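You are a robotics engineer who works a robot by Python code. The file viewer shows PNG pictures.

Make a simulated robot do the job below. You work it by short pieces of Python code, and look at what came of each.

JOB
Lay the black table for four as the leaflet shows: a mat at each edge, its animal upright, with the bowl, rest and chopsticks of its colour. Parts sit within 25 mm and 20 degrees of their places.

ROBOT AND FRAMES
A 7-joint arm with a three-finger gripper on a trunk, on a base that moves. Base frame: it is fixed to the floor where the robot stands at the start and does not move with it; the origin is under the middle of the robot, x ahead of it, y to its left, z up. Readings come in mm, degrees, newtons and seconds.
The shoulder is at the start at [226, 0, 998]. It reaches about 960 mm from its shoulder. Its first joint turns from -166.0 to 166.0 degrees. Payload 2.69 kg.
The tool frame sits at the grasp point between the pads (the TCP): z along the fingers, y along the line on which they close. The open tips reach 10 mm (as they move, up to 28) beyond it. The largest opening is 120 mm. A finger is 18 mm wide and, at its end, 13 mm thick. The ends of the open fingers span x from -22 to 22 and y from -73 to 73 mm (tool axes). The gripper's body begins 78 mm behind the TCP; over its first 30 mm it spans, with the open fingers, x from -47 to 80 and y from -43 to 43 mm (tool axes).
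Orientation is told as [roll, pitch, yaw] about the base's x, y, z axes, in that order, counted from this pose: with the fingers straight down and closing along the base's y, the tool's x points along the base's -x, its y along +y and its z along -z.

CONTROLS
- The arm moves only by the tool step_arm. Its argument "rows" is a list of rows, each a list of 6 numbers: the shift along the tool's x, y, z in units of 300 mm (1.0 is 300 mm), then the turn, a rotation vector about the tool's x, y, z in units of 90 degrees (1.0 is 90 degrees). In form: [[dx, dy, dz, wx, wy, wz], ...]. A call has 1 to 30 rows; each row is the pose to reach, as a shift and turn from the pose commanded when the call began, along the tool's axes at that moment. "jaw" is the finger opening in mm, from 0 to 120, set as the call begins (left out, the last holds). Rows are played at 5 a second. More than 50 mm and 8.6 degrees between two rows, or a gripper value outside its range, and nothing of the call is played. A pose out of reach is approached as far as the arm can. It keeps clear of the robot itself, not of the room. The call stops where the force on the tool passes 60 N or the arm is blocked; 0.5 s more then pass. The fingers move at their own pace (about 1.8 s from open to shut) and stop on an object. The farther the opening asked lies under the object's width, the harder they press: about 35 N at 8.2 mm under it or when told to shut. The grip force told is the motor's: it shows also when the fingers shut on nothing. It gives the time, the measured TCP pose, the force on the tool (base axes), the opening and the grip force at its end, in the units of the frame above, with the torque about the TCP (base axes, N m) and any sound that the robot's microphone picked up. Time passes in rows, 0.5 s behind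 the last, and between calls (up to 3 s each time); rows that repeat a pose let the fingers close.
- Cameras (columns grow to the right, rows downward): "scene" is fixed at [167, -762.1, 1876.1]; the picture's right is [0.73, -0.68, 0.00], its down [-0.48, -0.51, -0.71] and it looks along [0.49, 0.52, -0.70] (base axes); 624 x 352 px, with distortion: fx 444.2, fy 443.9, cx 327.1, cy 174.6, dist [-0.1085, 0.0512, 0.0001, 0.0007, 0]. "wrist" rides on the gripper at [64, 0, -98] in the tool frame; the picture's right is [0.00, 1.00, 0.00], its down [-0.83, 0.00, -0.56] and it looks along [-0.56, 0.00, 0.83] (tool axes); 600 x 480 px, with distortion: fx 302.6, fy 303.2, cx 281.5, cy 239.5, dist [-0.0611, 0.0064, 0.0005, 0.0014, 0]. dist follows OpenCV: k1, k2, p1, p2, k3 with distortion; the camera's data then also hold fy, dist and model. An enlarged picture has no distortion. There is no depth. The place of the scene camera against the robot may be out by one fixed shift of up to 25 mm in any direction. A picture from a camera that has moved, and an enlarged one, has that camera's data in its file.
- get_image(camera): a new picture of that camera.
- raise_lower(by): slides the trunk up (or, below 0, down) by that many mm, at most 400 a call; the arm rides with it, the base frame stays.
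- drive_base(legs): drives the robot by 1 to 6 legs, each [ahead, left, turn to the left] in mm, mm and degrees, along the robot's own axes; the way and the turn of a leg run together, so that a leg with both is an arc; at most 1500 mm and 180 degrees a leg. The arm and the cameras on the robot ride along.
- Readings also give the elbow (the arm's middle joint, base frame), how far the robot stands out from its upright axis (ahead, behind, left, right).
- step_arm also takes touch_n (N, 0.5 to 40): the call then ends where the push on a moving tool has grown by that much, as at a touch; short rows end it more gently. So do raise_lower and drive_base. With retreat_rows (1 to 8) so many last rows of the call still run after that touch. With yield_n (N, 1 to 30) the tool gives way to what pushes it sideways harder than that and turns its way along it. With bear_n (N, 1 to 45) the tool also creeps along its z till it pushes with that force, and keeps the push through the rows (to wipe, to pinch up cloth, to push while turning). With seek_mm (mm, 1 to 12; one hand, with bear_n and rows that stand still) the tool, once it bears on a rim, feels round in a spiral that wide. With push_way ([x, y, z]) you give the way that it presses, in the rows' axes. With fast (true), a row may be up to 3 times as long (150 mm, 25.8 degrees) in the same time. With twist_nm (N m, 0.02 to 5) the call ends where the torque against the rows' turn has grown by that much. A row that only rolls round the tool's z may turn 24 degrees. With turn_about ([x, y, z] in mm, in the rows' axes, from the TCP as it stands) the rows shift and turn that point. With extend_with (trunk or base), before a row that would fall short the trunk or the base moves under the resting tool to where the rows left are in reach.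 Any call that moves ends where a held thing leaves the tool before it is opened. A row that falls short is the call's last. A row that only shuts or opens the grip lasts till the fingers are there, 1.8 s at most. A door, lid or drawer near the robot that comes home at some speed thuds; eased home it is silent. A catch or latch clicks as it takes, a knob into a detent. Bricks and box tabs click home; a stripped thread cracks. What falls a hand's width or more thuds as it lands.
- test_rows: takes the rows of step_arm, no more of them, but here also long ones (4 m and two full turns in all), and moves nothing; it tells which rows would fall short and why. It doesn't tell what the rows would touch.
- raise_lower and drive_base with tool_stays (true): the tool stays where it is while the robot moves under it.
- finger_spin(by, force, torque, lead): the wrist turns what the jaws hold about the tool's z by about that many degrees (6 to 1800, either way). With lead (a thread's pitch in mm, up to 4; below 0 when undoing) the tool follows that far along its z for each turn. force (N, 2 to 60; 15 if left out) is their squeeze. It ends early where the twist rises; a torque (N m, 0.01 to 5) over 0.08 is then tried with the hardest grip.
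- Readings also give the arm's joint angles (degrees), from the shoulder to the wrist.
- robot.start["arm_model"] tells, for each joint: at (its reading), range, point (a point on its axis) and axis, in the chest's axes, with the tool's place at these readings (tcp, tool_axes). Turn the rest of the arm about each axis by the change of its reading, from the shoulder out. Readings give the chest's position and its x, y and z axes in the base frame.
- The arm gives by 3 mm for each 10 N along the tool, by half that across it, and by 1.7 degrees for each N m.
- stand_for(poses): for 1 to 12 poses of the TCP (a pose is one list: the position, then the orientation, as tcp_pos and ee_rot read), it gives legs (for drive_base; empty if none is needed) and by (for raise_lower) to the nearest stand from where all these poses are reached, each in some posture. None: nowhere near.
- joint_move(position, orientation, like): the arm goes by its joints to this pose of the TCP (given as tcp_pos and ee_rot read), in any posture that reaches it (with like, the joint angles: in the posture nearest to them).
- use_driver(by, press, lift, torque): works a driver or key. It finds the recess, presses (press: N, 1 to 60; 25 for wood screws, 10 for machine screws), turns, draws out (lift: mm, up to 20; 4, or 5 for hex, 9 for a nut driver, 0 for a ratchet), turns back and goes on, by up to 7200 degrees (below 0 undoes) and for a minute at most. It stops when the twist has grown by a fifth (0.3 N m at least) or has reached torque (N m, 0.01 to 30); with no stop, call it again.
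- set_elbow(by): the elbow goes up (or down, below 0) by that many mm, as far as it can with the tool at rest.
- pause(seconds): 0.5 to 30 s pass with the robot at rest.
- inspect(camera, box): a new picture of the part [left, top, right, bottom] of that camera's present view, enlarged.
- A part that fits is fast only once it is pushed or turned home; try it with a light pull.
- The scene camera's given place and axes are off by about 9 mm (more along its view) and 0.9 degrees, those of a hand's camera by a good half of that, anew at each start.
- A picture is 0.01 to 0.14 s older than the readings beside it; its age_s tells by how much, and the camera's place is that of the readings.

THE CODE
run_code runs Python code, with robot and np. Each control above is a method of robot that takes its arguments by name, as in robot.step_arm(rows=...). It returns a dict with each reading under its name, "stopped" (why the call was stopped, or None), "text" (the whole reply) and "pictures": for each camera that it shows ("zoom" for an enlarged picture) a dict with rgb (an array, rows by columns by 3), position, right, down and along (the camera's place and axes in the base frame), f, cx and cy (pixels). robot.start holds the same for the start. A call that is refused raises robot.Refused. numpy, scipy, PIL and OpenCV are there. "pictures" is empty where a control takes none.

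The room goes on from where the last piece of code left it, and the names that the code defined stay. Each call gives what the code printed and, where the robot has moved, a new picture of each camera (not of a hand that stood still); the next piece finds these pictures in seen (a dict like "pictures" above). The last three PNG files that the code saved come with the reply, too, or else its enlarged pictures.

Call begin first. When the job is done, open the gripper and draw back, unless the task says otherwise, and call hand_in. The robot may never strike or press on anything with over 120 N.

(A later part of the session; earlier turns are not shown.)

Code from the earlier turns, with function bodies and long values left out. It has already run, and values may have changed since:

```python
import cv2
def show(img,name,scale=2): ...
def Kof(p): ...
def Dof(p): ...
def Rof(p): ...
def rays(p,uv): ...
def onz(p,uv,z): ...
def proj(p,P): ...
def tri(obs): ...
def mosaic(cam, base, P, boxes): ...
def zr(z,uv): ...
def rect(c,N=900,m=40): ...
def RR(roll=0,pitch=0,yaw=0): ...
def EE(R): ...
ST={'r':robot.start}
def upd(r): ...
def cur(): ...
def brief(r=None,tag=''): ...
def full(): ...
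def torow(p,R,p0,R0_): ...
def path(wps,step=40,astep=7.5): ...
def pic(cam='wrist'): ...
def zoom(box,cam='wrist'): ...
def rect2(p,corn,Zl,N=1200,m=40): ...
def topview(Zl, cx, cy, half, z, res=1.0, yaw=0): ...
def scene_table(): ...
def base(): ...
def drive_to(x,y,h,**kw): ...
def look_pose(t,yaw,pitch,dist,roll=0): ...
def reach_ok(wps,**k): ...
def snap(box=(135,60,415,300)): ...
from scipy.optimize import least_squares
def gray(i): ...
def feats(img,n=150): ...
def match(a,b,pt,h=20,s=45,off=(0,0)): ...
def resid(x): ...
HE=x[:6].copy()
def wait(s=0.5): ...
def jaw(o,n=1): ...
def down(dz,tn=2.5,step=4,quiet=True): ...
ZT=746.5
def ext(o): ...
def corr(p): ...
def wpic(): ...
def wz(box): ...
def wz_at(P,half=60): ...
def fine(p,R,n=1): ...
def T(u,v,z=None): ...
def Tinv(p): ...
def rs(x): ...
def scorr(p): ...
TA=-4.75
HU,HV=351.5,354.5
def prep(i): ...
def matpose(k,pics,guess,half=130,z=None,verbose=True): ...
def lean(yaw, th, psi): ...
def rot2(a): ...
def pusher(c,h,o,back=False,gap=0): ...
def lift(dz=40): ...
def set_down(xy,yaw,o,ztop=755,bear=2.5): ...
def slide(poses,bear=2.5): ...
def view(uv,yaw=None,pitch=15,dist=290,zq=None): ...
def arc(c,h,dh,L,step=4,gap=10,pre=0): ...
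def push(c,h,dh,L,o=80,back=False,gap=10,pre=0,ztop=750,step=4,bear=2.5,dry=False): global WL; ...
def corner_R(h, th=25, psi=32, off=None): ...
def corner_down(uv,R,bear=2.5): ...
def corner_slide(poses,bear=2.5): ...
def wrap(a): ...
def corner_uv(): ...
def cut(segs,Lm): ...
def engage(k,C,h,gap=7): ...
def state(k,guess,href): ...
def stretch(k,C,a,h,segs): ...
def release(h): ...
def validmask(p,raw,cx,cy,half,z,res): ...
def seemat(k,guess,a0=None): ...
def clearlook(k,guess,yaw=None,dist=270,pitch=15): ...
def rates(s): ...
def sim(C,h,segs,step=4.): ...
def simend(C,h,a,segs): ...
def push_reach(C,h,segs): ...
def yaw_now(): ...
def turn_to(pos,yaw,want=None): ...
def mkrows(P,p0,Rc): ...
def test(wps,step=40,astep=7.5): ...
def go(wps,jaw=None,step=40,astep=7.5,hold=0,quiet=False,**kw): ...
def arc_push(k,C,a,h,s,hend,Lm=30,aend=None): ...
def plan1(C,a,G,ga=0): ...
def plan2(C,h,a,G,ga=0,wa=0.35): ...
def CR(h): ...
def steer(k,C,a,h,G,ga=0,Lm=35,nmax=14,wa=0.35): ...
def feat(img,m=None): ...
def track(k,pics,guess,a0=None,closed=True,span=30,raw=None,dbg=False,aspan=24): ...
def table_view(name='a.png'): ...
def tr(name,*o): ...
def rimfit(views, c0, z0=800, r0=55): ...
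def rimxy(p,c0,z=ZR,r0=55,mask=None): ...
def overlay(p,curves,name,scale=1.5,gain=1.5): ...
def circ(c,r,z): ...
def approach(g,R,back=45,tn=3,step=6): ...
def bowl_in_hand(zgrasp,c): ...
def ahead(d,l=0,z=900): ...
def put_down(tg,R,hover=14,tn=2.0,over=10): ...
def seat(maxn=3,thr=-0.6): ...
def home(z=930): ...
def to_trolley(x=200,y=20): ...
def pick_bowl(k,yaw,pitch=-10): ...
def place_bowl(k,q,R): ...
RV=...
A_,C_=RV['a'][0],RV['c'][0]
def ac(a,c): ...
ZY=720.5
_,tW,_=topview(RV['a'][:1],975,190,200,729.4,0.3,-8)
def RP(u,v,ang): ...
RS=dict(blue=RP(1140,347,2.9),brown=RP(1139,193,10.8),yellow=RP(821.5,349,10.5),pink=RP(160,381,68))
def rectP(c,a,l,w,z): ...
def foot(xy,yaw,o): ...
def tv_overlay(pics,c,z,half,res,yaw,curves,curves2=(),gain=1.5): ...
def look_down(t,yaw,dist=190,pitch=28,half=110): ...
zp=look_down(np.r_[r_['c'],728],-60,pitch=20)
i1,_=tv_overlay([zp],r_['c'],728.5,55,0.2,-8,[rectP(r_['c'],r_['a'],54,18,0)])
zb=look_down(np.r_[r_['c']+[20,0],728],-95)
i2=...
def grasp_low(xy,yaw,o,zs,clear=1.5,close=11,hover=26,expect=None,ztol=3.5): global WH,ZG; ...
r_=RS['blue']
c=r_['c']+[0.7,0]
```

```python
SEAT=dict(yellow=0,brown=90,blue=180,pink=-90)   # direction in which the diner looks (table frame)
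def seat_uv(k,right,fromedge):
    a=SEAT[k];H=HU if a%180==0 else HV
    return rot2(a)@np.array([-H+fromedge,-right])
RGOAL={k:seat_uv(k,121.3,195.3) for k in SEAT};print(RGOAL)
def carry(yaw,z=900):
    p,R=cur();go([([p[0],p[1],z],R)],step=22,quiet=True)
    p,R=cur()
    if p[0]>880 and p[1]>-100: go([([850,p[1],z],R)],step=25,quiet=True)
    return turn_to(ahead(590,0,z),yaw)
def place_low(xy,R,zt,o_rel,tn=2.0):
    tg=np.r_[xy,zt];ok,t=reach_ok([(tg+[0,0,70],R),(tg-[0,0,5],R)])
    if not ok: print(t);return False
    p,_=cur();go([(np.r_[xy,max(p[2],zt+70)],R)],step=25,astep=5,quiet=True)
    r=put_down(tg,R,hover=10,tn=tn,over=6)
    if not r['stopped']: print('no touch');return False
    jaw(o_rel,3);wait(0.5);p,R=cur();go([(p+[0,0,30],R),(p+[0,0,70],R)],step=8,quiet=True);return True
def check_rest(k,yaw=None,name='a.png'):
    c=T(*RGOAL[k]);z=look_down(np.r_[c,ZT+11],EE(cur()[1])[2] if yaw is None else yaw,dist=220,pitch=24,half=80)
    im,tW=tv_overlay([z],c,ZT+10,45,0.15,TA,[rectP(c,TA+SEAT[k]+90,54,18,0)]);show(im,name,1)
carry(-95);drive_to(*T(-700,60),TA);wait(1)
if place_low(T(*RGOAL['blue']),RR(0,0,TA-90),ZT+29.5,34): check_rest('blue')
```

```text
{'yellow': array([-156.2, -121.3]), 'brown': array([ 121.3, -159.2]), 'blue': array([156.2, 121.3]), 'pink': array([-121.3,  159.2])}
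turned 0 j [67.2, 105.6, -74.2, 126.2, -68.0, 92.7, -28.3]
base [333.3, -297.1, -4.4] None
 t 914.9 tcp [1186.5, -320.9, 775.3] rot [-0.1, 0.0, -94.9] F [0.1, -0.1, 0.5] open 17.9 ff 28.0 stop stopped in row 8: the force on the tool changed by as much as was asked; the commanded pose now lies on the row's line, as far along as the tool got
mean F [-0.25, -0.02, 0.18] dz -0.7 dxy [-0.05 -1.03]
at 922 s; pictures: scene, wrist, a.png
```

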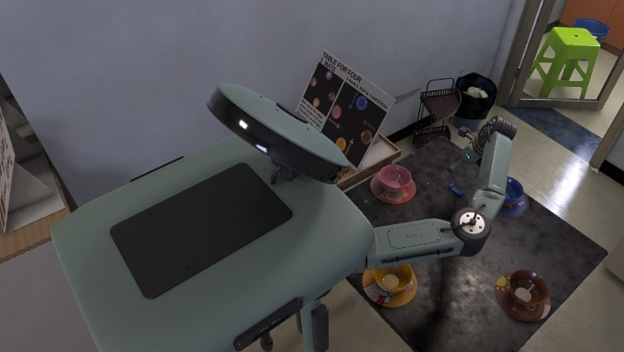

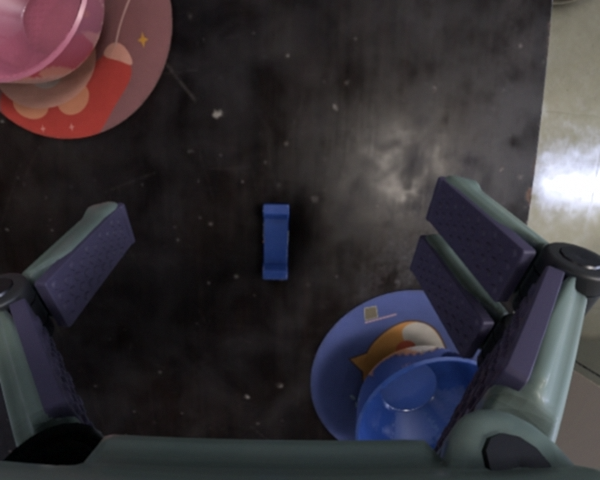

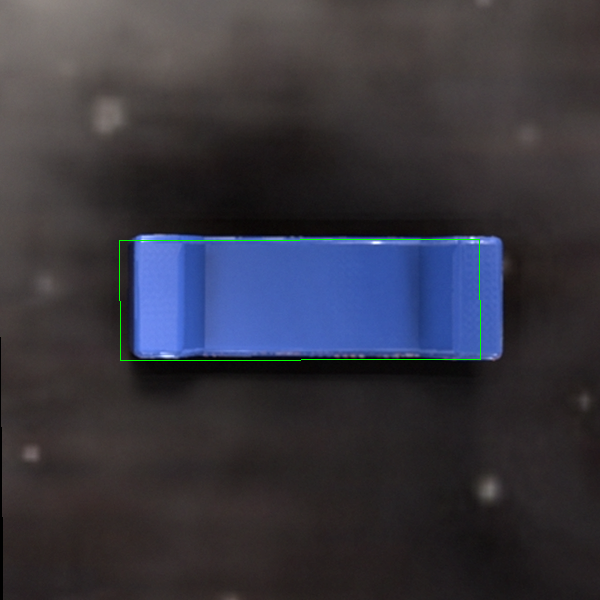

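```python
RA={'blue':RGOAL['blue']+[0.5,-1.9]}
home();to_trolley()
r_=RS['brown'];c=r_['c']+[1.3,-0.3]
jaw(27)
print(turn_to([880,50,900],r_['a']+180,want=140))
go([(np.r_[c,830],RR(0,0,r_['a']+180))],step=20,quiet=True);wait(1)
z=wz_at(np.r_[c,728],90)
im,_=tv_overlay([z],c,728.5,55,0.2,-8,[rectP(c,r_['a'],54,18,0)],foot(c,r_['a']+180,27));show(im,'a.png',1.3)
```

```text
turned 90 j [65.8, 104.1, -68.8, 125.6, -66.2, 98.4, -116.0]
base [194.8, 32.4, -4.6] None
turned -263 j [47.6, 110.6, -84.5, 107.2, -68.5, 89.1, 143.1]
True
at 944 s; pictures: scene, wrist, a.png
```

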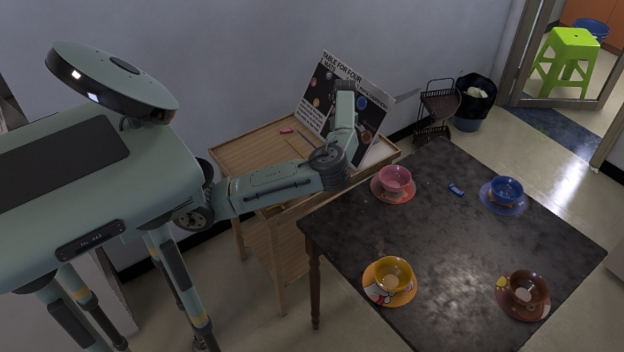

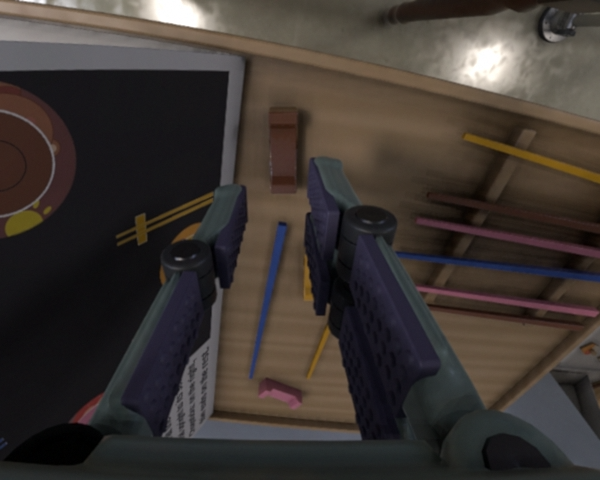

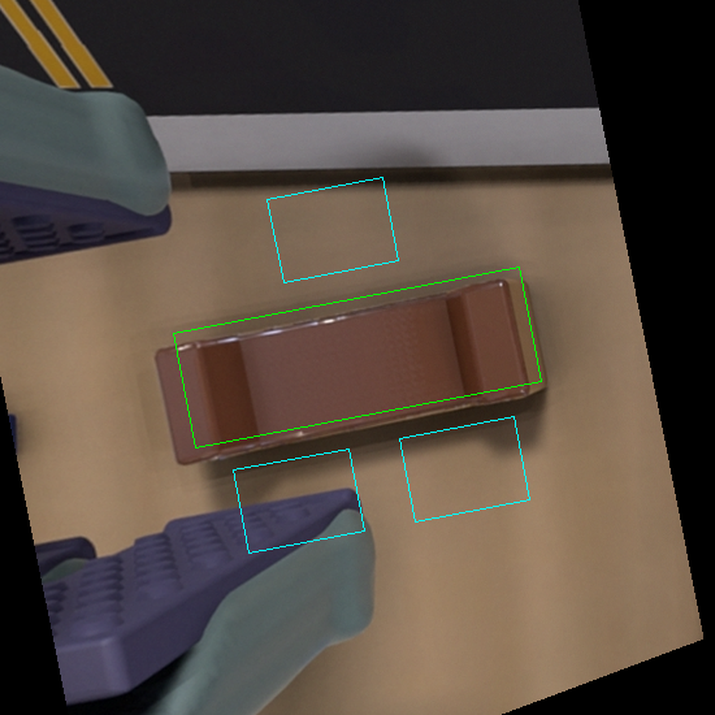

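```python
HE[3]=1.45
c=c+[-1.4,0.3]
if grasp_low(c,r_['a']+180,27,ZY):
    p,R=cur();go([(p+[0,0,40],R)],step=8,quiet=True);r=wait(0.8);print(r['opening'],r['finger_force'])
    show((wz([200,130,360,290])['rgb']*1.6).clip(0,255),'b.png',1)
    if 15<r['opening']<21:
        carry(175);drive_to(*T(-700,-60),TA);wait(1)
        if place_low(T(*RGOAL['brown']),RR(0,0,TA+180),ZT+29.5,34): check_rest('brown')
```

```text
hover err [ 0.11 -0.55] touch dz 0.8 xy err [-0.49 -1.75]
grip 17.9 23.8 [-0.09, -0.24, -0.13] [991.7, 44.3, 749.7]
17.9 23.6
turned 82 j [65.2, 100.2, -72.2, 126.7, -71.3, 97.7, 65.1]
base [316.4, -431.7, -4.9] None
 t 978.5 tcp [1128.5, -595.4, 775.8] rot [0.0, 0.0, 175.4] F [0.8, 0.3, 0.3] open 17.9 ff 24.3 stop stopped in row 10: the force on the tool changed by as much as was asked; the commanded pose now lies on the row's line, as far along as the tool got
mean F [0.03, -0.46, -0.02] dz -0.7 dxy [-0.64  0.71]
at 985 s; pictures: scene, wrist, b.png, a.png
```

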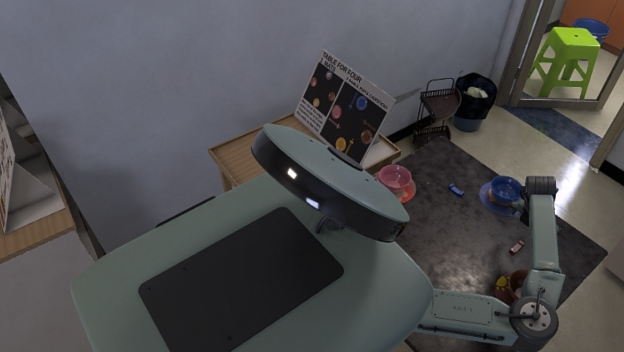

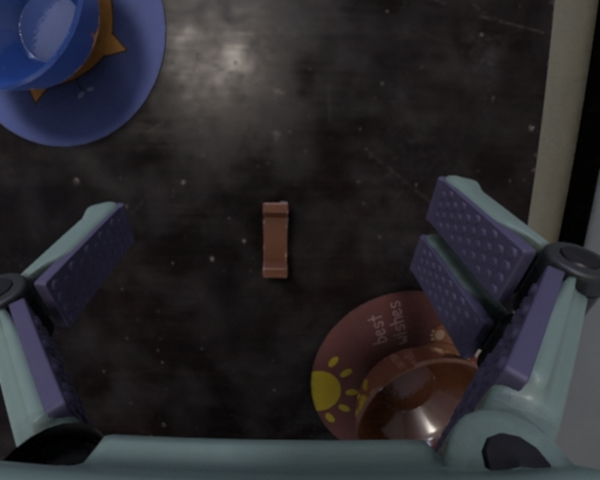

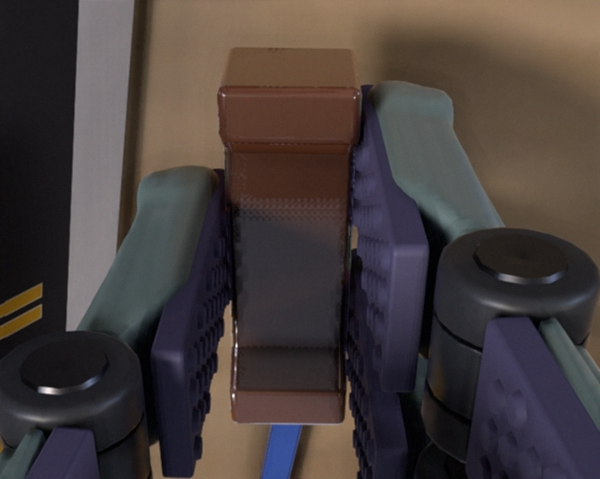

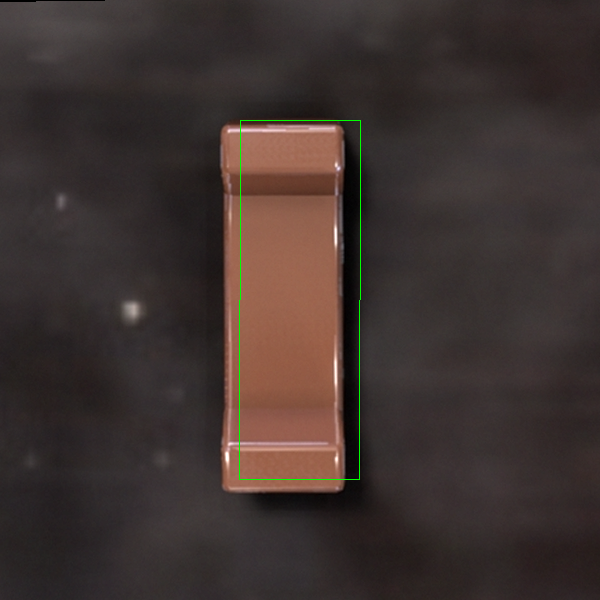

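```python
RA['brown']=RGOAL['brown']+[-0.3,2.5]
home();to_trolley()
r_=RS['pink'];c=r_['c']+[0.3,-1.5]
jaw(28)
go([([900,300,900],RR(0,0,-30)),(np.r_[c,830],RR(0,0,r_['a']))],step=25,quiet=True);wait(1)
z=wz_at(np.r_[c,728],110)
im,_=tv_overlay([z],c,728.5,55,0.2,-8,[rectP(c,r_['a'],54,18,0)],foot(c,r_['a'],28));show(im,'a.png',1.3)
```

```text
turned 179 j [65.9, 102.4, -69.1, 126.6, -67.6, 98.6, -115.3]
base [196.7, 18.5, -4.4] None
at 1005 s; pictures: scene, wrist, a.png
```

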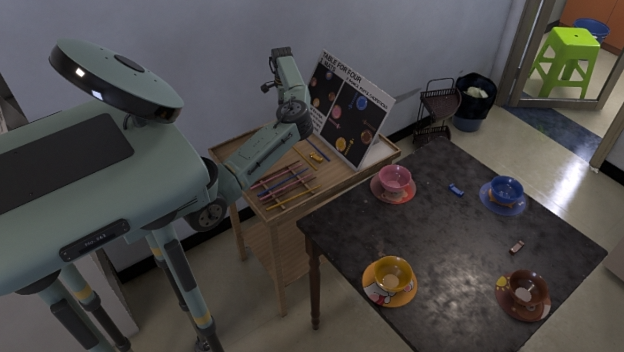

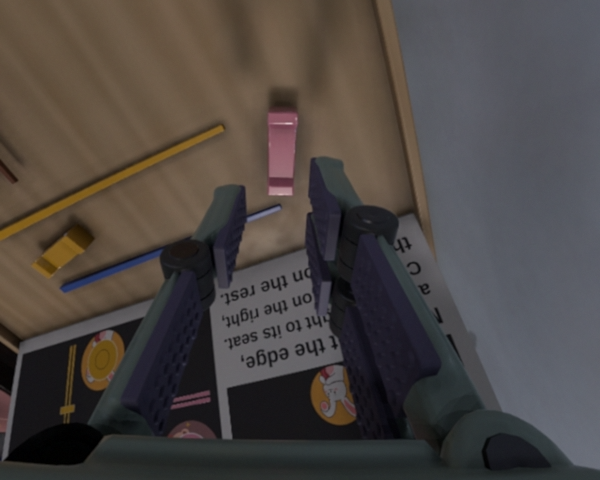

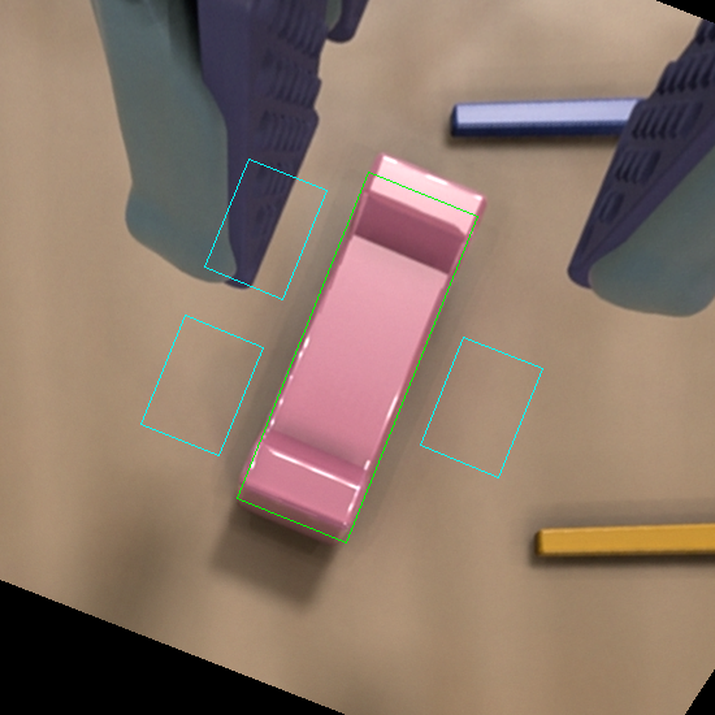

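```python
if grasp_low(c,r_['a'],28,ZY):
    p,R=cur();go([(p+[0,0,40],R)],step=8,quiet=True);r=wait(0.8);print(r['opening'],r['finger_force'])
    if 15<r['opening']<21:
        carry(-10)
        if place_low(T(*RGOAL['pink']),RR(0,0,TA),ZT+29.5,34):
            check_rest('pink',-30,'b.png')
            r_=RS['yellow'];c=r_['c']+[0.3,-1.2]
            go([([850,-100,900],RR(0,0,-10)),([880,140,900],RR(0,0,2))],jaw=66,quiet=True)
            go([(np.r_[c,830],RR(0,0,r_['a']+90))],step=25,quiet=True);wait(1)
            z=wz_at(np.r_[c,728],110)
            im,_=tv_overlay([z],c,728.5,60,0.2,-8,[rectP(c,r_['a'],54,18,0)],foot(c,r_['a']+90,66)+foot(c,r_['a'],24));show(im,'a.png',1.3)
```

```text
hover err [ 0.88 -0.14] touch dz -0.1 xy err [-0.72 -0.84]
grip 18.0 27.2 [0.02, 0.02, 0.13] [977.7, 341.9, 749.7]
18.0 27.7
turned 20 j [64.6, 100.1, -73.4, 127.0, -71.7, 96.9, -109.6]
 t 1034.9 tcp [913.3, -259.5, 776.1] rot [0.3, -0.2, -5.1] F [0.8, 0.2, -0.4] open 18.0 ff 27.5 stop stopped in row 10: the force on the tool changed by as much as was asked; the commanded pose now lies on the row's line, as far along as the tool got
mean F [-0.04, 0.14, 0.22] dz 0.1 dxy [ 0.16 -0.38]
at 1047 s; pictures: scene, wrist, b.png, a.png
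```

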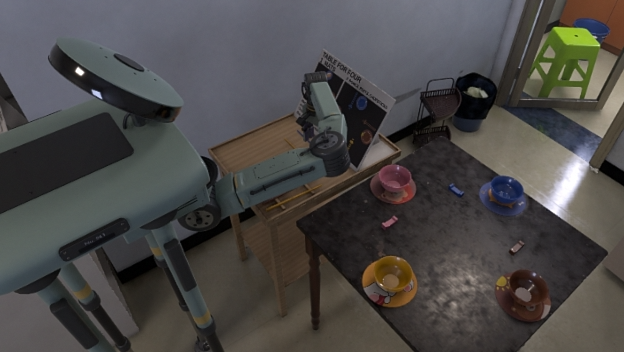

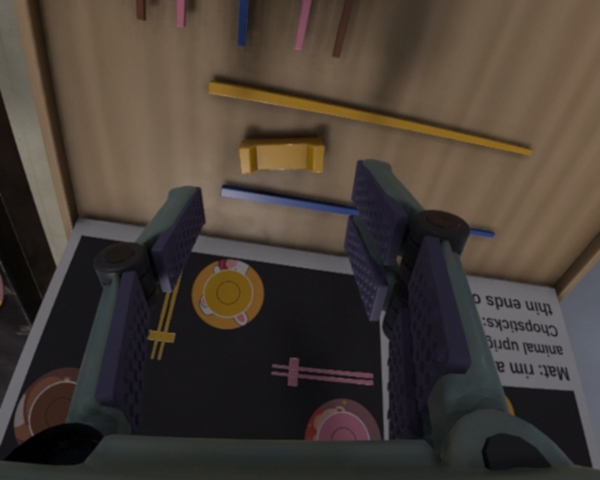

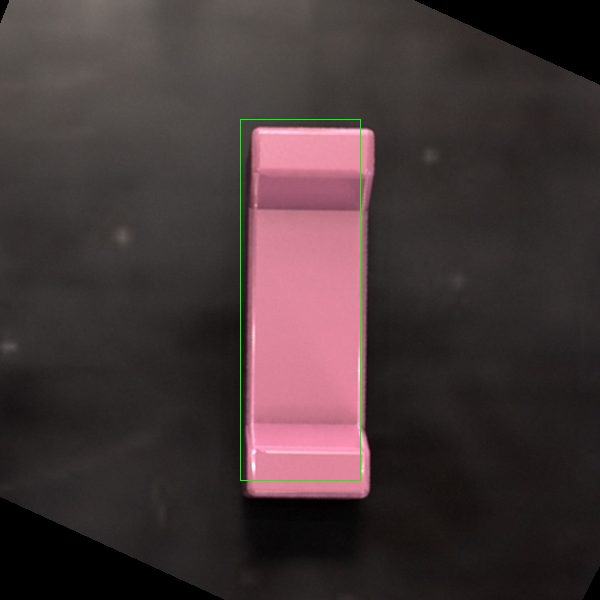

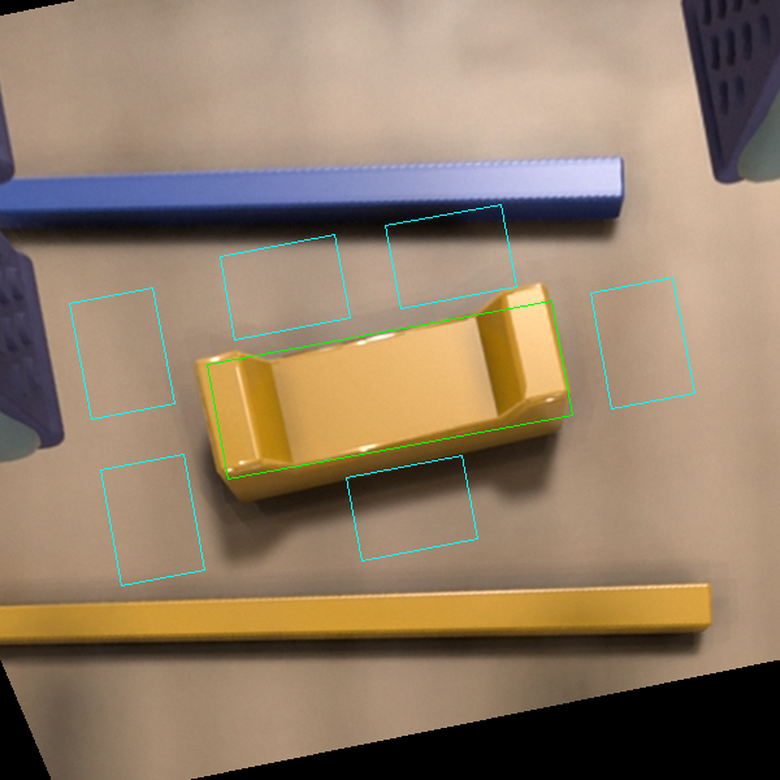

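```python
RA['pink']=RGOAL['pink']+[-2.4,-1.0]
c=c+[0.6,0.7]
if grasp_low(c,r_['a']+90,66,ZY,close=48,ztol=4):
    zg=cur()[0][2]
    p,R=cur();go([(p+[0,0,40],R)],step=8,quiet=True);r=wait(0.8);print(r['opening'],r['finger_force'])
    show((wz([170,110,390,290])['rgb']*1.6).clip(0,255),'b.png',1)
    if 50<r['opening']<57:
        carry(-10);drive_to(*T(-800,0),TA);wait(1)
        if place_low(T(*RGOAL['yellow']),RR(0,0,TA),zg-ZY+ZT,68): check_rest('yellow',-30)
```

```text
hover err [0.5  3.22] touch dz -0.1 xy err [-0.7   0.32]
grip 54.0 20.8 [-0.2, 0.16, -0.25] [959.3, 145.3, 749.3]
54.0 20.5
turned -13 j [67.1, 104.8, -74.9, 127.7, -69.1, 92.5, -111.5]
base [229.4, -364.3, -4.0] None
 t 1080.4 tcp [854.6, -537.6, 775.7] rot [0.0, -0.1, -4.6] F [0.2, 0.4, 0.9] open 54.0 ff 20.8 stop stopped in row 8: the force on the tool changed by as much as was asked; the commanded pose now lies on the row's line, as far along as the tool got
mean F [0.15, 0.11, 0.05] dz 0.5 dxy [-0.43 -1.93]
at 1088 s; pictures: scene, wrist, b.png, a.png
```

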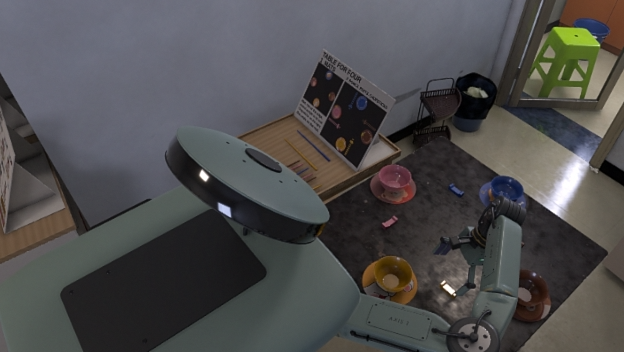

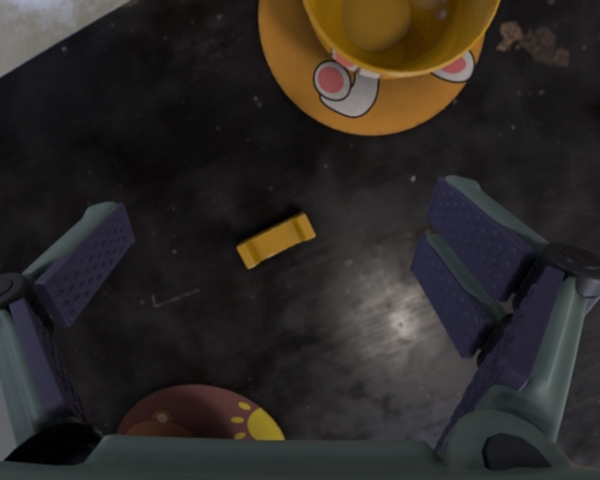

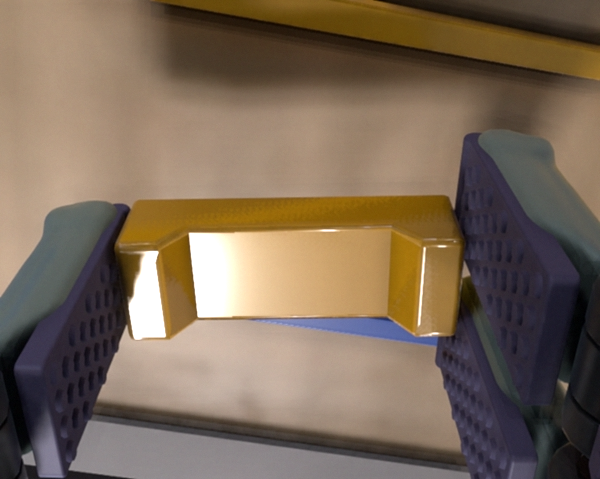

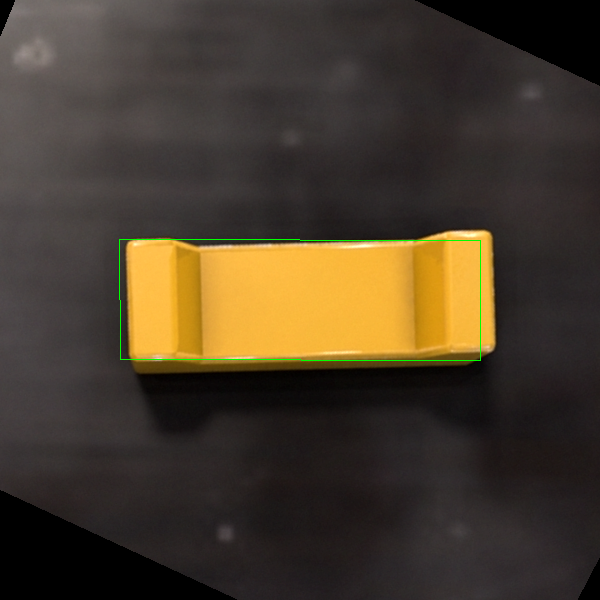

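```python
RA['yellow']=RGOAL['yellow']+[0,-1.2]
home();to_trolley()
w=look_pose([790,130,732],-6,28,260);go([w],jaw=120,quiet=True);wait(1.5)
RK=[wz([140,70,410,286]),wz([140,190,410,406])]
img,tWk,tIk=topview(RK,790,130,130,732.5,0.2,-6)
show((img*1.6).clip(0,255),'a.png',1)
```

```text
turned 26 j [68.0, 109.0, -72.2, 125.8, -64.2, 92.9, -118.6]
base [196.6, 20.5, -3.6] None
at 1098 s; pictures: scene, wrist, a.png
```

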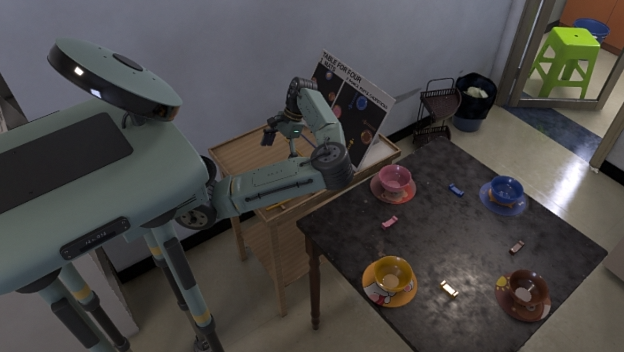

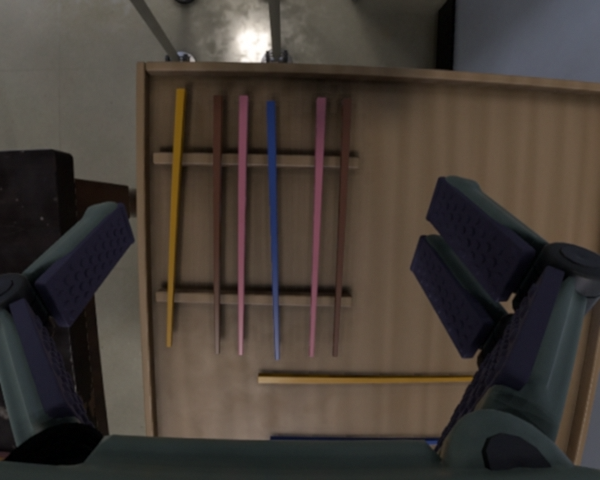

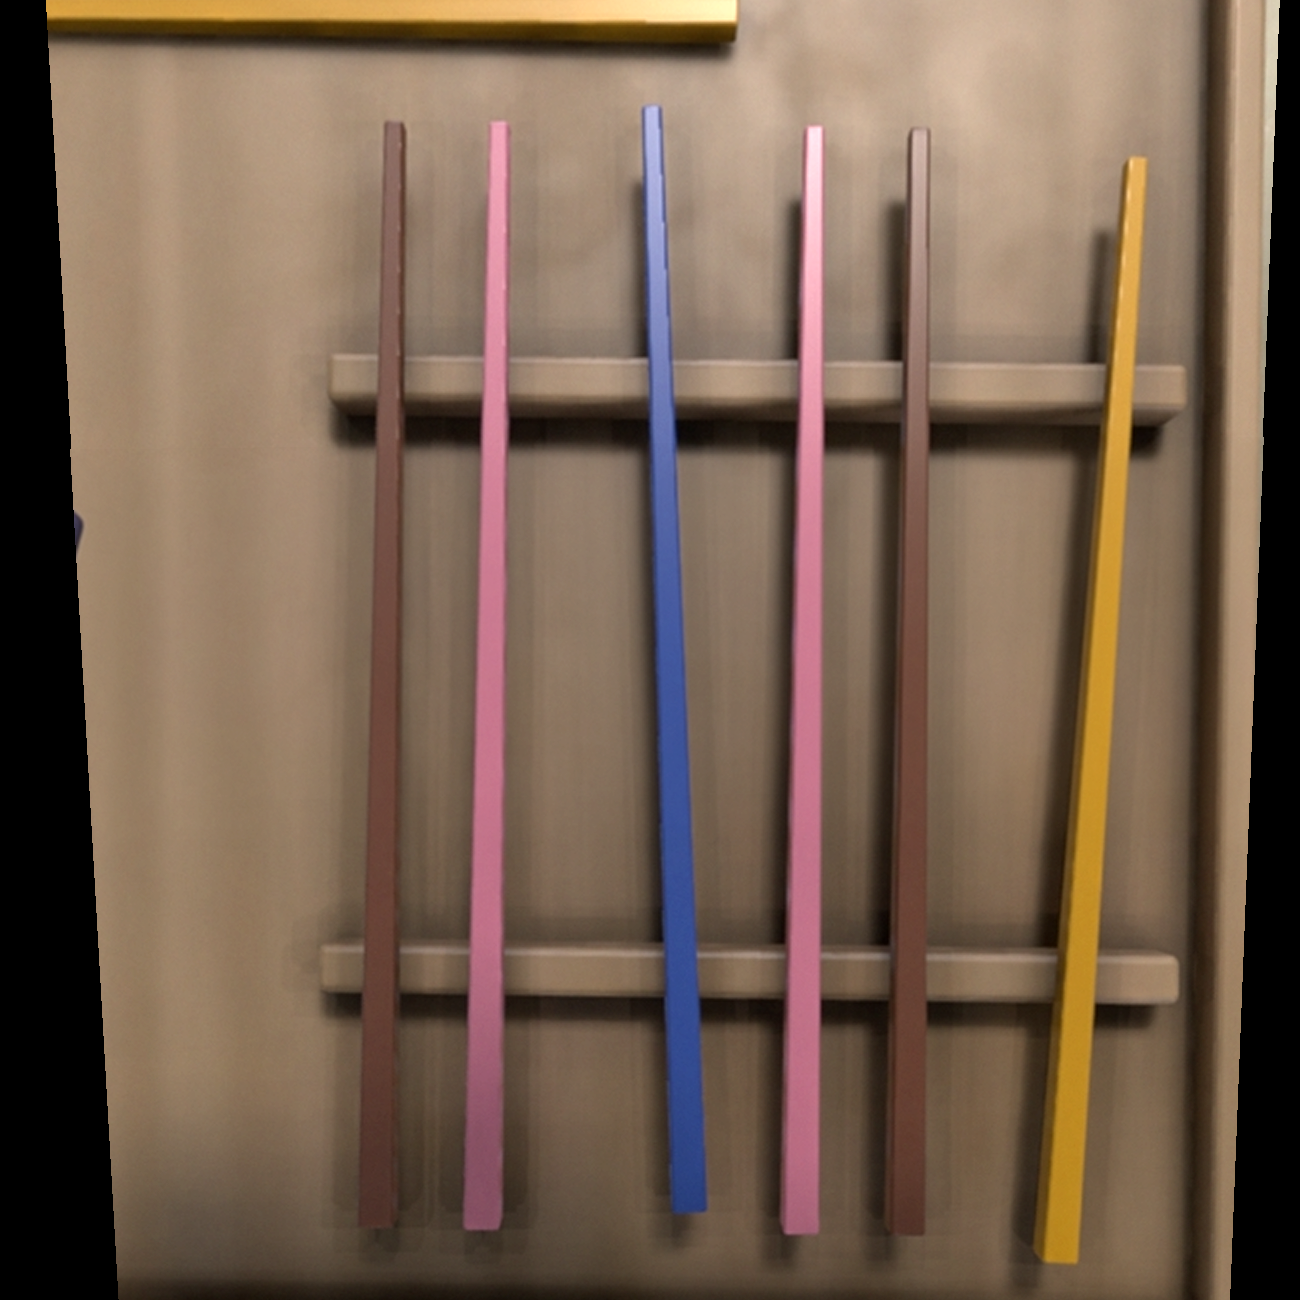

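```python
def mk(a,b,zv,zu):
    a,b=np.array(a),np.array(b);d=b-a;return dict(a=a,h=np.degrees(np.arctan2(d[1],d[0])),L=np.linalg.norm(d),zv=zv,zu=zu)
SK={n:mk(tWk(a)[0],tWk(b)[0],732.5,ZY+10) for n,(a,b) in dict(br1=((375,1227),(394,122)),pk1=((482,1229),(499,122)),bl1=((690,1212),(651,106)),pk2=((801,1233),(815,127)),br2=((908,1234),(920,128)),ye1=((1061,1263),(1138,158))).items()}
SK['ye2']=mk([921.5,99.3],[947.5,316.8],722.5,ZY);SK['bl2']=mk([989.6,103.2],[1015.5,320.9],722.5,ZY)
for n,s in SK.items(): print(n,s['a'],'%.1f %.1f'%(s['h'],s['L']))
GP=100.
def outline(s):
    f=lambda l,w:s['a']+rot2(s['h'])@[l,w];return np.array([f(0,3.4),f(220,1.9),f(220,-1.9),f(0,-3.4),f(0,3.4)])
def refine(s,p,l0=55,l1=150,span=7):
    ls=np.arange(l0,l1,3.);ws=np.arange(-span-4,span+4.01,0.1);out=[]
    im=np.log(p['rgb'].astype(np.float32)+8)
    for l in ls:
        P=np.array([np.r_[s['a']+rot2(s['h'])@[l,w],s['zv']] for w in ws]);uv=proj(p,P).astype(np.float32);H,Wd=im.shape[:2]
        if uv.min()<1 or uv[:,0].max()>Wd-2 or uv[:,1].max()>H-2: continue
        v=cv2.remap(im,uv[None,:,0],uv[None,:,1],cv2.INTER_LINEAR)[0];ch=np.c_[v[:,0]-v[:,1],v[:,2]-v[:,1]]
        e=np.linalg.norm(ch-np.median(np.r_[ch[:25],ch[-25:]],0),axis=1);n=int((6.8-3*l/220)/0.1)
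        sc=np.convolve(np.minimum(e,np.percentile(e,82)),np.ones(n)/n,'same');i=np.where(sc>=sc.max()-0.02*np.ptp(sc))[0].mean();out.append((l,np.interp(i,np.arange(len(ws)),ws)))
    o=np.array(out);f=lambda x:o[:,1]-x[0]-x[1]*(o[:,0]-GP)/100
    x=least_squares(f,[np.median(o[:,1]),0],loss='cauchy',f_scale=0.3).x
    return x[0],np.degrees(x[1]/100),float(np.median(np.abs(f(x)))),len(o)
def hover_stick(n,rev=False,o=16,off=0.0,gp=GP):
    """off: shift of the hand to the stick's left"""
    s=SK[n];yaw=s['h']+(180 if rev else 0);xy=s['a']+rot2(s['h'])@[gp,off]
    go([(np.r_[xy,s['zu']+26+72],RR(0,0,yaw))],jaw=40,step=25,quiet=True);wait(1.3)
    p=wz([190,10,370,230]);l0,l1=(gp-20,gp+70) if rev else (gp-65,gp+20)
    dw,da,res,m=refine(s,p,l0,l1);print(n,'shift %.2f turn %.2f res %.2f n %d'%(dw,da,res,m))
    if abs(dw)<4 and res<0.4:
        s['a']=s['a']+rot2(s['h'])@[0,dw]
    xy=s['a']+rot2(s['h'])@[gp,off]
    im,_=tv_overlay([p],xy,s['zv'],45,0.15,s['h'],[outline(t) for t in SK.values() if not t.get('gone')],foot(xy,yaw,o),1.7);show(im,'a.png',1)
    return xy,yaw
xy,yaw=hover_stick('bl1',False,16)
```

```text
br1 [680.87 196.67] -7.0 221.0
pk1 [678.24 175.43] -6.9 221.4
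bl1 [677.27 133.7 ] -4.0 221.3
pk2 [670.77 112.06] -6.7 221.2
br2 [668.34  90.8 ] -6.6 221.2
ye1 [659.37  60.98] -10.0 221.5
ye2 [921.5  99.3] 83.2 219.0
bl2 [989.6 103.2] 83.2 219.2
bl1 shift -0.35 turn -0.10 res 0.03 n 29
at 1101 s; pictures: scene, wrist, a.png
```

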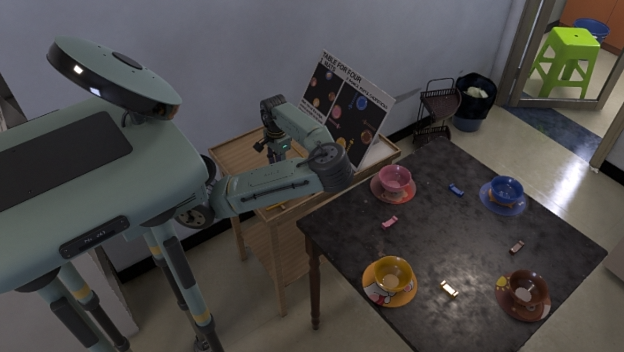

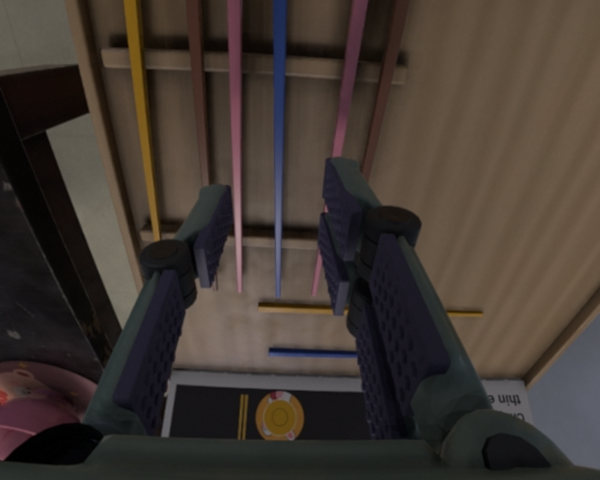

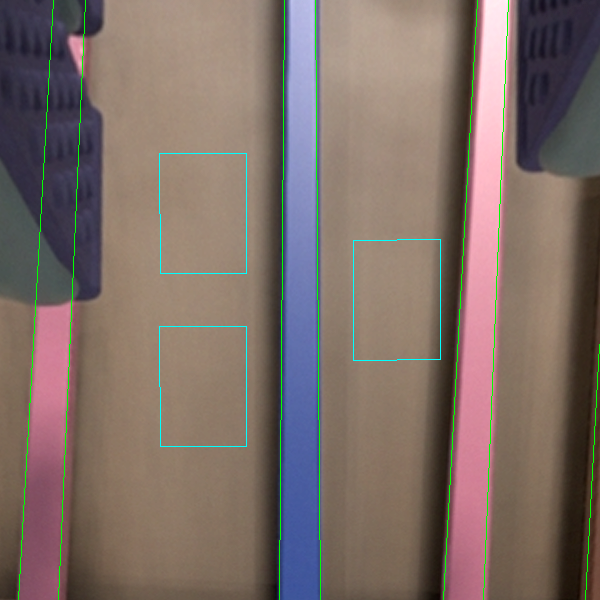

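```python
def settle_at(p,R,tol=0.9,n=3):
    for i in range(n):
        wait(0.7);e=np.array(ST['r']['tcp_pos'])-p
        if np.linalg.norm(e[:2])<tol and i>0: break
        go([(p,R)],quiet=True,step=8)
    else: wait(0.7)
    return np.array(ST['r']['tcp_pos'])-p
HELD={}
def grip_rack(n,xy,yaw,o,rev):
    s=SK[n];R=RR(0,0,yaw);zt=s['zu']-1.7+ext(5)
    jaw(o,2);go([(np.r_[xy,zt+16],R)],step=10,quiet=True);e=settle_at(np.r_[xy,zt+16],R)
    r=go([(np.r_[xy,zt],R)],step=2,touch_n=2.0,quiet=True);st=r['stopped'];r=wait(0.6)
    print('hover err',e,'at',np.array(r['tcp_pos'])-np.r_[xy,zt],st,r.get('mean force'))
    global WG;WG=wz([200,110,360,290])
    if st and r['tcp_pos'][2]-zt>1.5: show((WG['rgb']*1.7).clip(0,255),'a.png',1);lift(20);return False
    return close_lift(n,rev)
def close_lift(n,rev):
    s=SK[n];jaw(1,4);r=wait(0.5);p,R=cur()
    HELD.update(n=n,rev=rev,gp=float((p[:2]-s['a'])@(rot2(s['h'])@[1,0])),dz=p[2]-s['zu'],R0=R.copy())
    print('grip',r['opening'],r['finger_force'],{k:v for k,v in HELD.items() if k!='R0'})
    go([(p+[0,0,12],R)],step=4,quiet=True);go([(p+[0,0,50],R)],step=12,quiet=True);r=wait(0.7);print('lifted',r['opening'],r['finger_force'])
    w=wpic();show((np.hstack([WG['rgb'],w['rgb'][:479]])*1.7).clip(0,255),'a.png',1)
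    ok=3.0<r['opening']<8
    if ok: s['gone']=True
    return ok
s=SK['bl1'];xy=s['a']+rot2(s['h'])@[GP,1.0]
ok=grip_rack('bl1',xy,yaw,15,False)
```

```text
hover err [ 0.63  0.59 -0.3 ] at [-0.97  0.89  1.3 ] None [-0.14, 0.07, -0.16]
grip 6.0 34.0 {'n': 'bl1', 'rev': False, 'gp': 99.05992374883036, 'dz': np.float64(25.5)}
lifted 6.0 33.6
at 1113 s; pictures: scene, wrist, a.png
```

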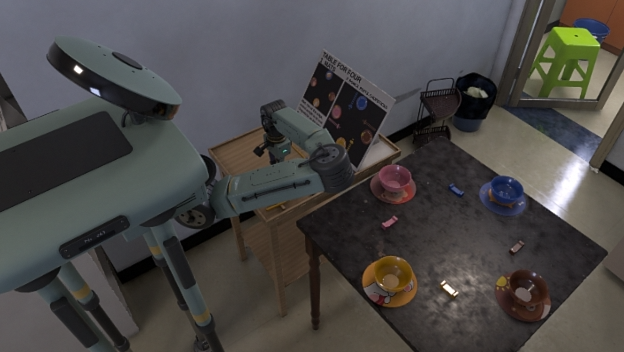

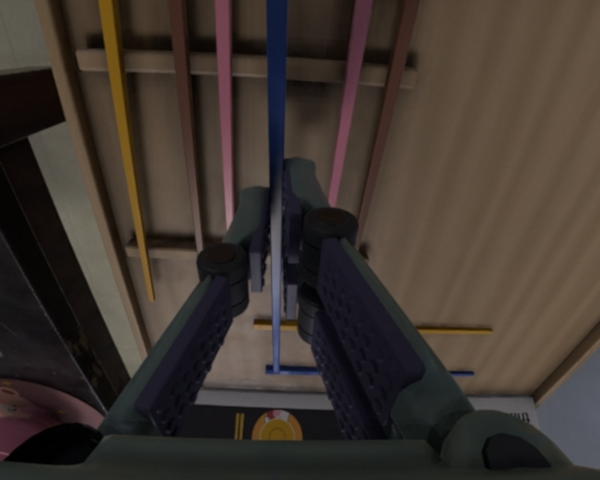

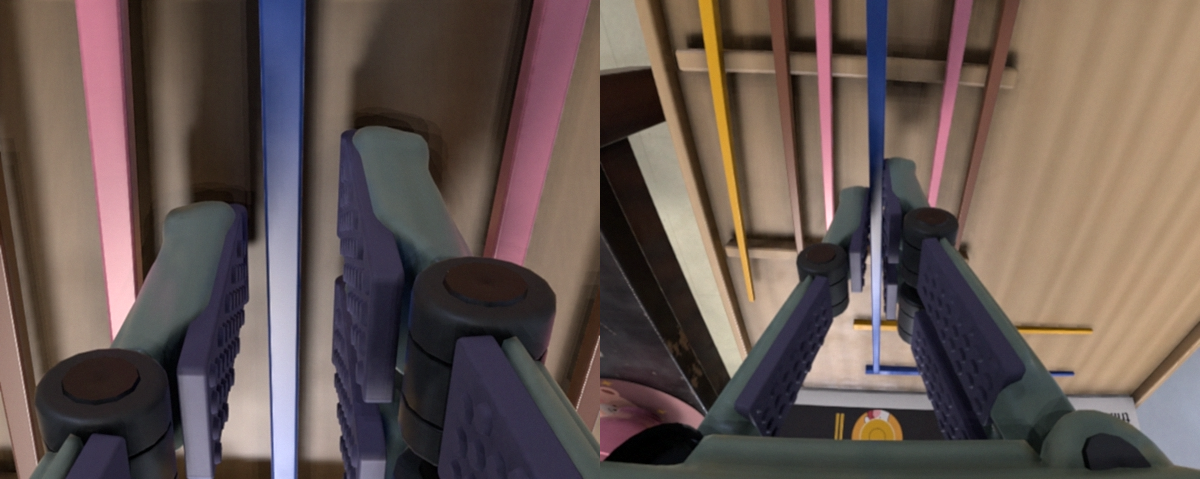

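```python
TILT=3.7;ZTT=747.0
def stick_pose(k,lat):
    """lat: to the diner's right of the rest's middle"""
    a=SEAT[k];H=HU if a%180==0 else HV
    r=rot2(-a)@RA[k]   # in seat axes: x inward, y left
    uv=rot2(a)@np.array([-H+21+HELD['gp'],r[1]-lat])
    R=RR(0,TILT,a+TA+180) if HELD['rev'] else RR(0,-TILT,a+TA)
    return T(*uv,ZTT+HELD['gp']*np.tan(np.radians(TILT)))-R[:,2]*HELD['dz'],R
def tip_in_hand():
    z=wz([236,335,316,400]);return z
def over_place(k,lat,h=14):
    tg,R=stick_pose(k,lat);p,_=cur()
    ok,t=reach_ok([(np.r_[tg[:2],p[2]],R),(tg-[0,0,3],R)])
    if not ok: print(t);return None
    go([(np.r_[tg[:2],p[2]],R)],step=25,astep=5,quiet=True);go([(tg+[0,0,h+25],R)],step=20,quiet=True);wait(0.6)
    go([(tg+[0,0,h],R)],step=8,quiet=True);e=settle_at(tg+[0,0,h],R);print('hover err',e,wrap(np.array(ST['r']['ee_rot'])-EE(R)))
    z=wz([200,290,360,420] if not HELD['rev'] else [190,0,370,150]);w=wpic()
    show((np.hstack([z['rgb'],w['rgb'][:479]])*1.7).clip(0,255),'a.png',1)
    return tg,R
w=wpic();p,R=cur();d=R.T@rays(w,[276,373])[0];o=R.T@(w['position']-p);print('tip in tool',o+d*(21.7-o[2])/d[2])
carry(175);drive_to(*T(-686,60),TA);wait(1)
PL=over_place('blue',11.5)
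```

```text
tip in tool [-124.74    0.64   21.7 ]
turned -181 j [68.1, 109.6, -77.3, 127.1, -67.0, 87.7, 62.1]
base [342.2, -304.9, -4.6] None
hover err [-0.66  0.07  0.15] [ 0.1  -0.1  -0.35]
at 1136 s; pictures: scene, wrist, a.png
```

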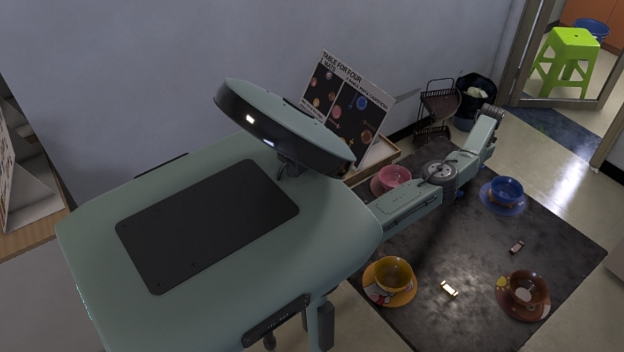

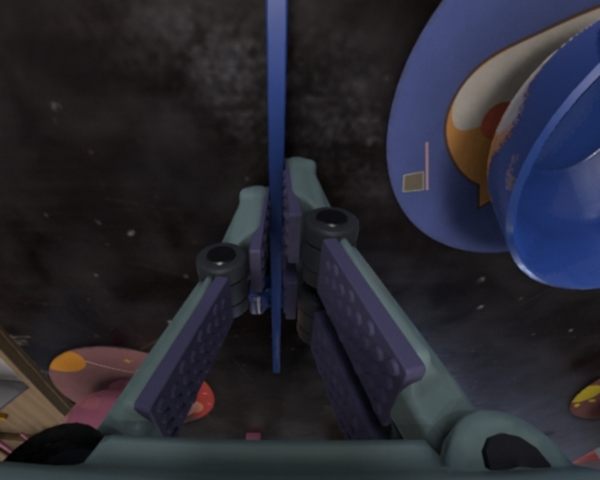

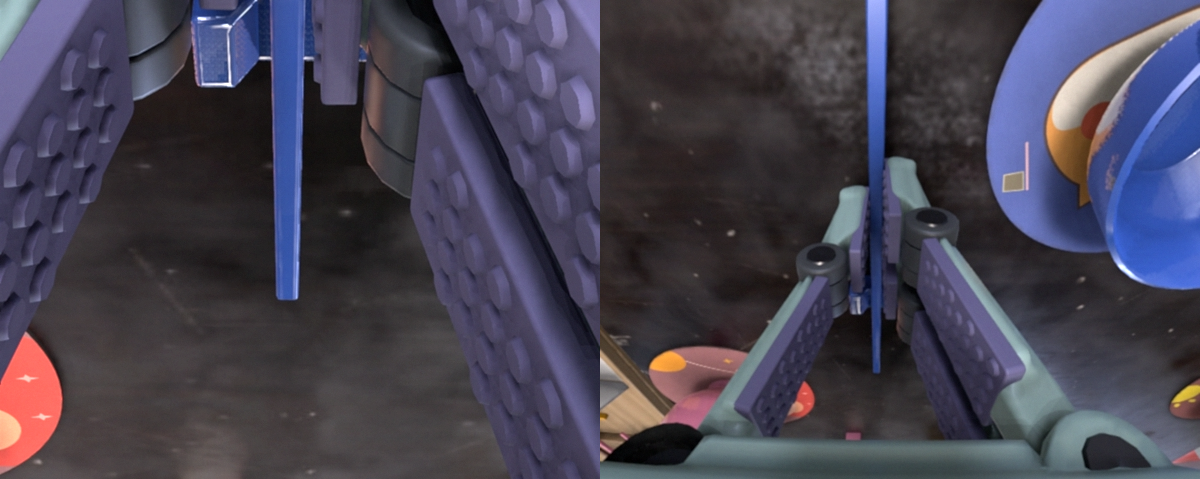

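```python
def lay(PL,o_rel=11):
    tg,R=PL
    r=go([(tg-[0,0,3.0],R)],step=1.2,touch_n=1.6,quiet=True);st=bool(r['stopped']);r=wait(0.6)
    print('touch',st,'at',np.array(r['tcp_pos'])-tg,r.get('mean force'),r['torque'])
    if r['tcp_pos'][2]-tg[2]>5: print('stopped high');return False
    jaw(o_rel,3);wait(0.5);p,R=cur();global WR;WR=wpic()
    go([(p+[0,0,20],R)],step=4,quiet=True);go([(p+[0,0,75],R)],step=20,quiet=True);return True
def check_sticks(k,name='a.png',yaw=None,pitch=18):
    a=SEAT[k];H=HU if a%180==0 else HV
    c=T(*(rot2(a)@[-H+140,-121.3]));yaw=yaw_now() if yaw is None else yaw
    for pt,dist in ((pitch,280),(5,280),(-5,280)):
        w=look_pose(np.r_[c,ZT+8],yaw,pt,dist);ok,t=reach_ok([w])
        if ok: break
    else: print(t);return
    go([w],jaw=100,quiet=True,step=30);wait(1.3);zs=[wz([160,50,400,242]),wz([160,200,400,392])]
    goal=[outline(dict(a=T(*seat_uv(k,121.3+l,21)),h=a+TA)) for l in(-7,7)]
    im,tW=tv_overlay(zs,c,ZT+10,135,0.25,a+TA,goal,gain=1.6);show(im[:,300:780],name,1);return tW
if lay(PL): check_sticks('blue')
```

```text
touch True at [-1.86  0.67 -2.05] [0.15, -0.01, 0.38] [-0.01, 0.05, 0.01]
at 1147 s; pictures: scene, wrist, a.png
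```

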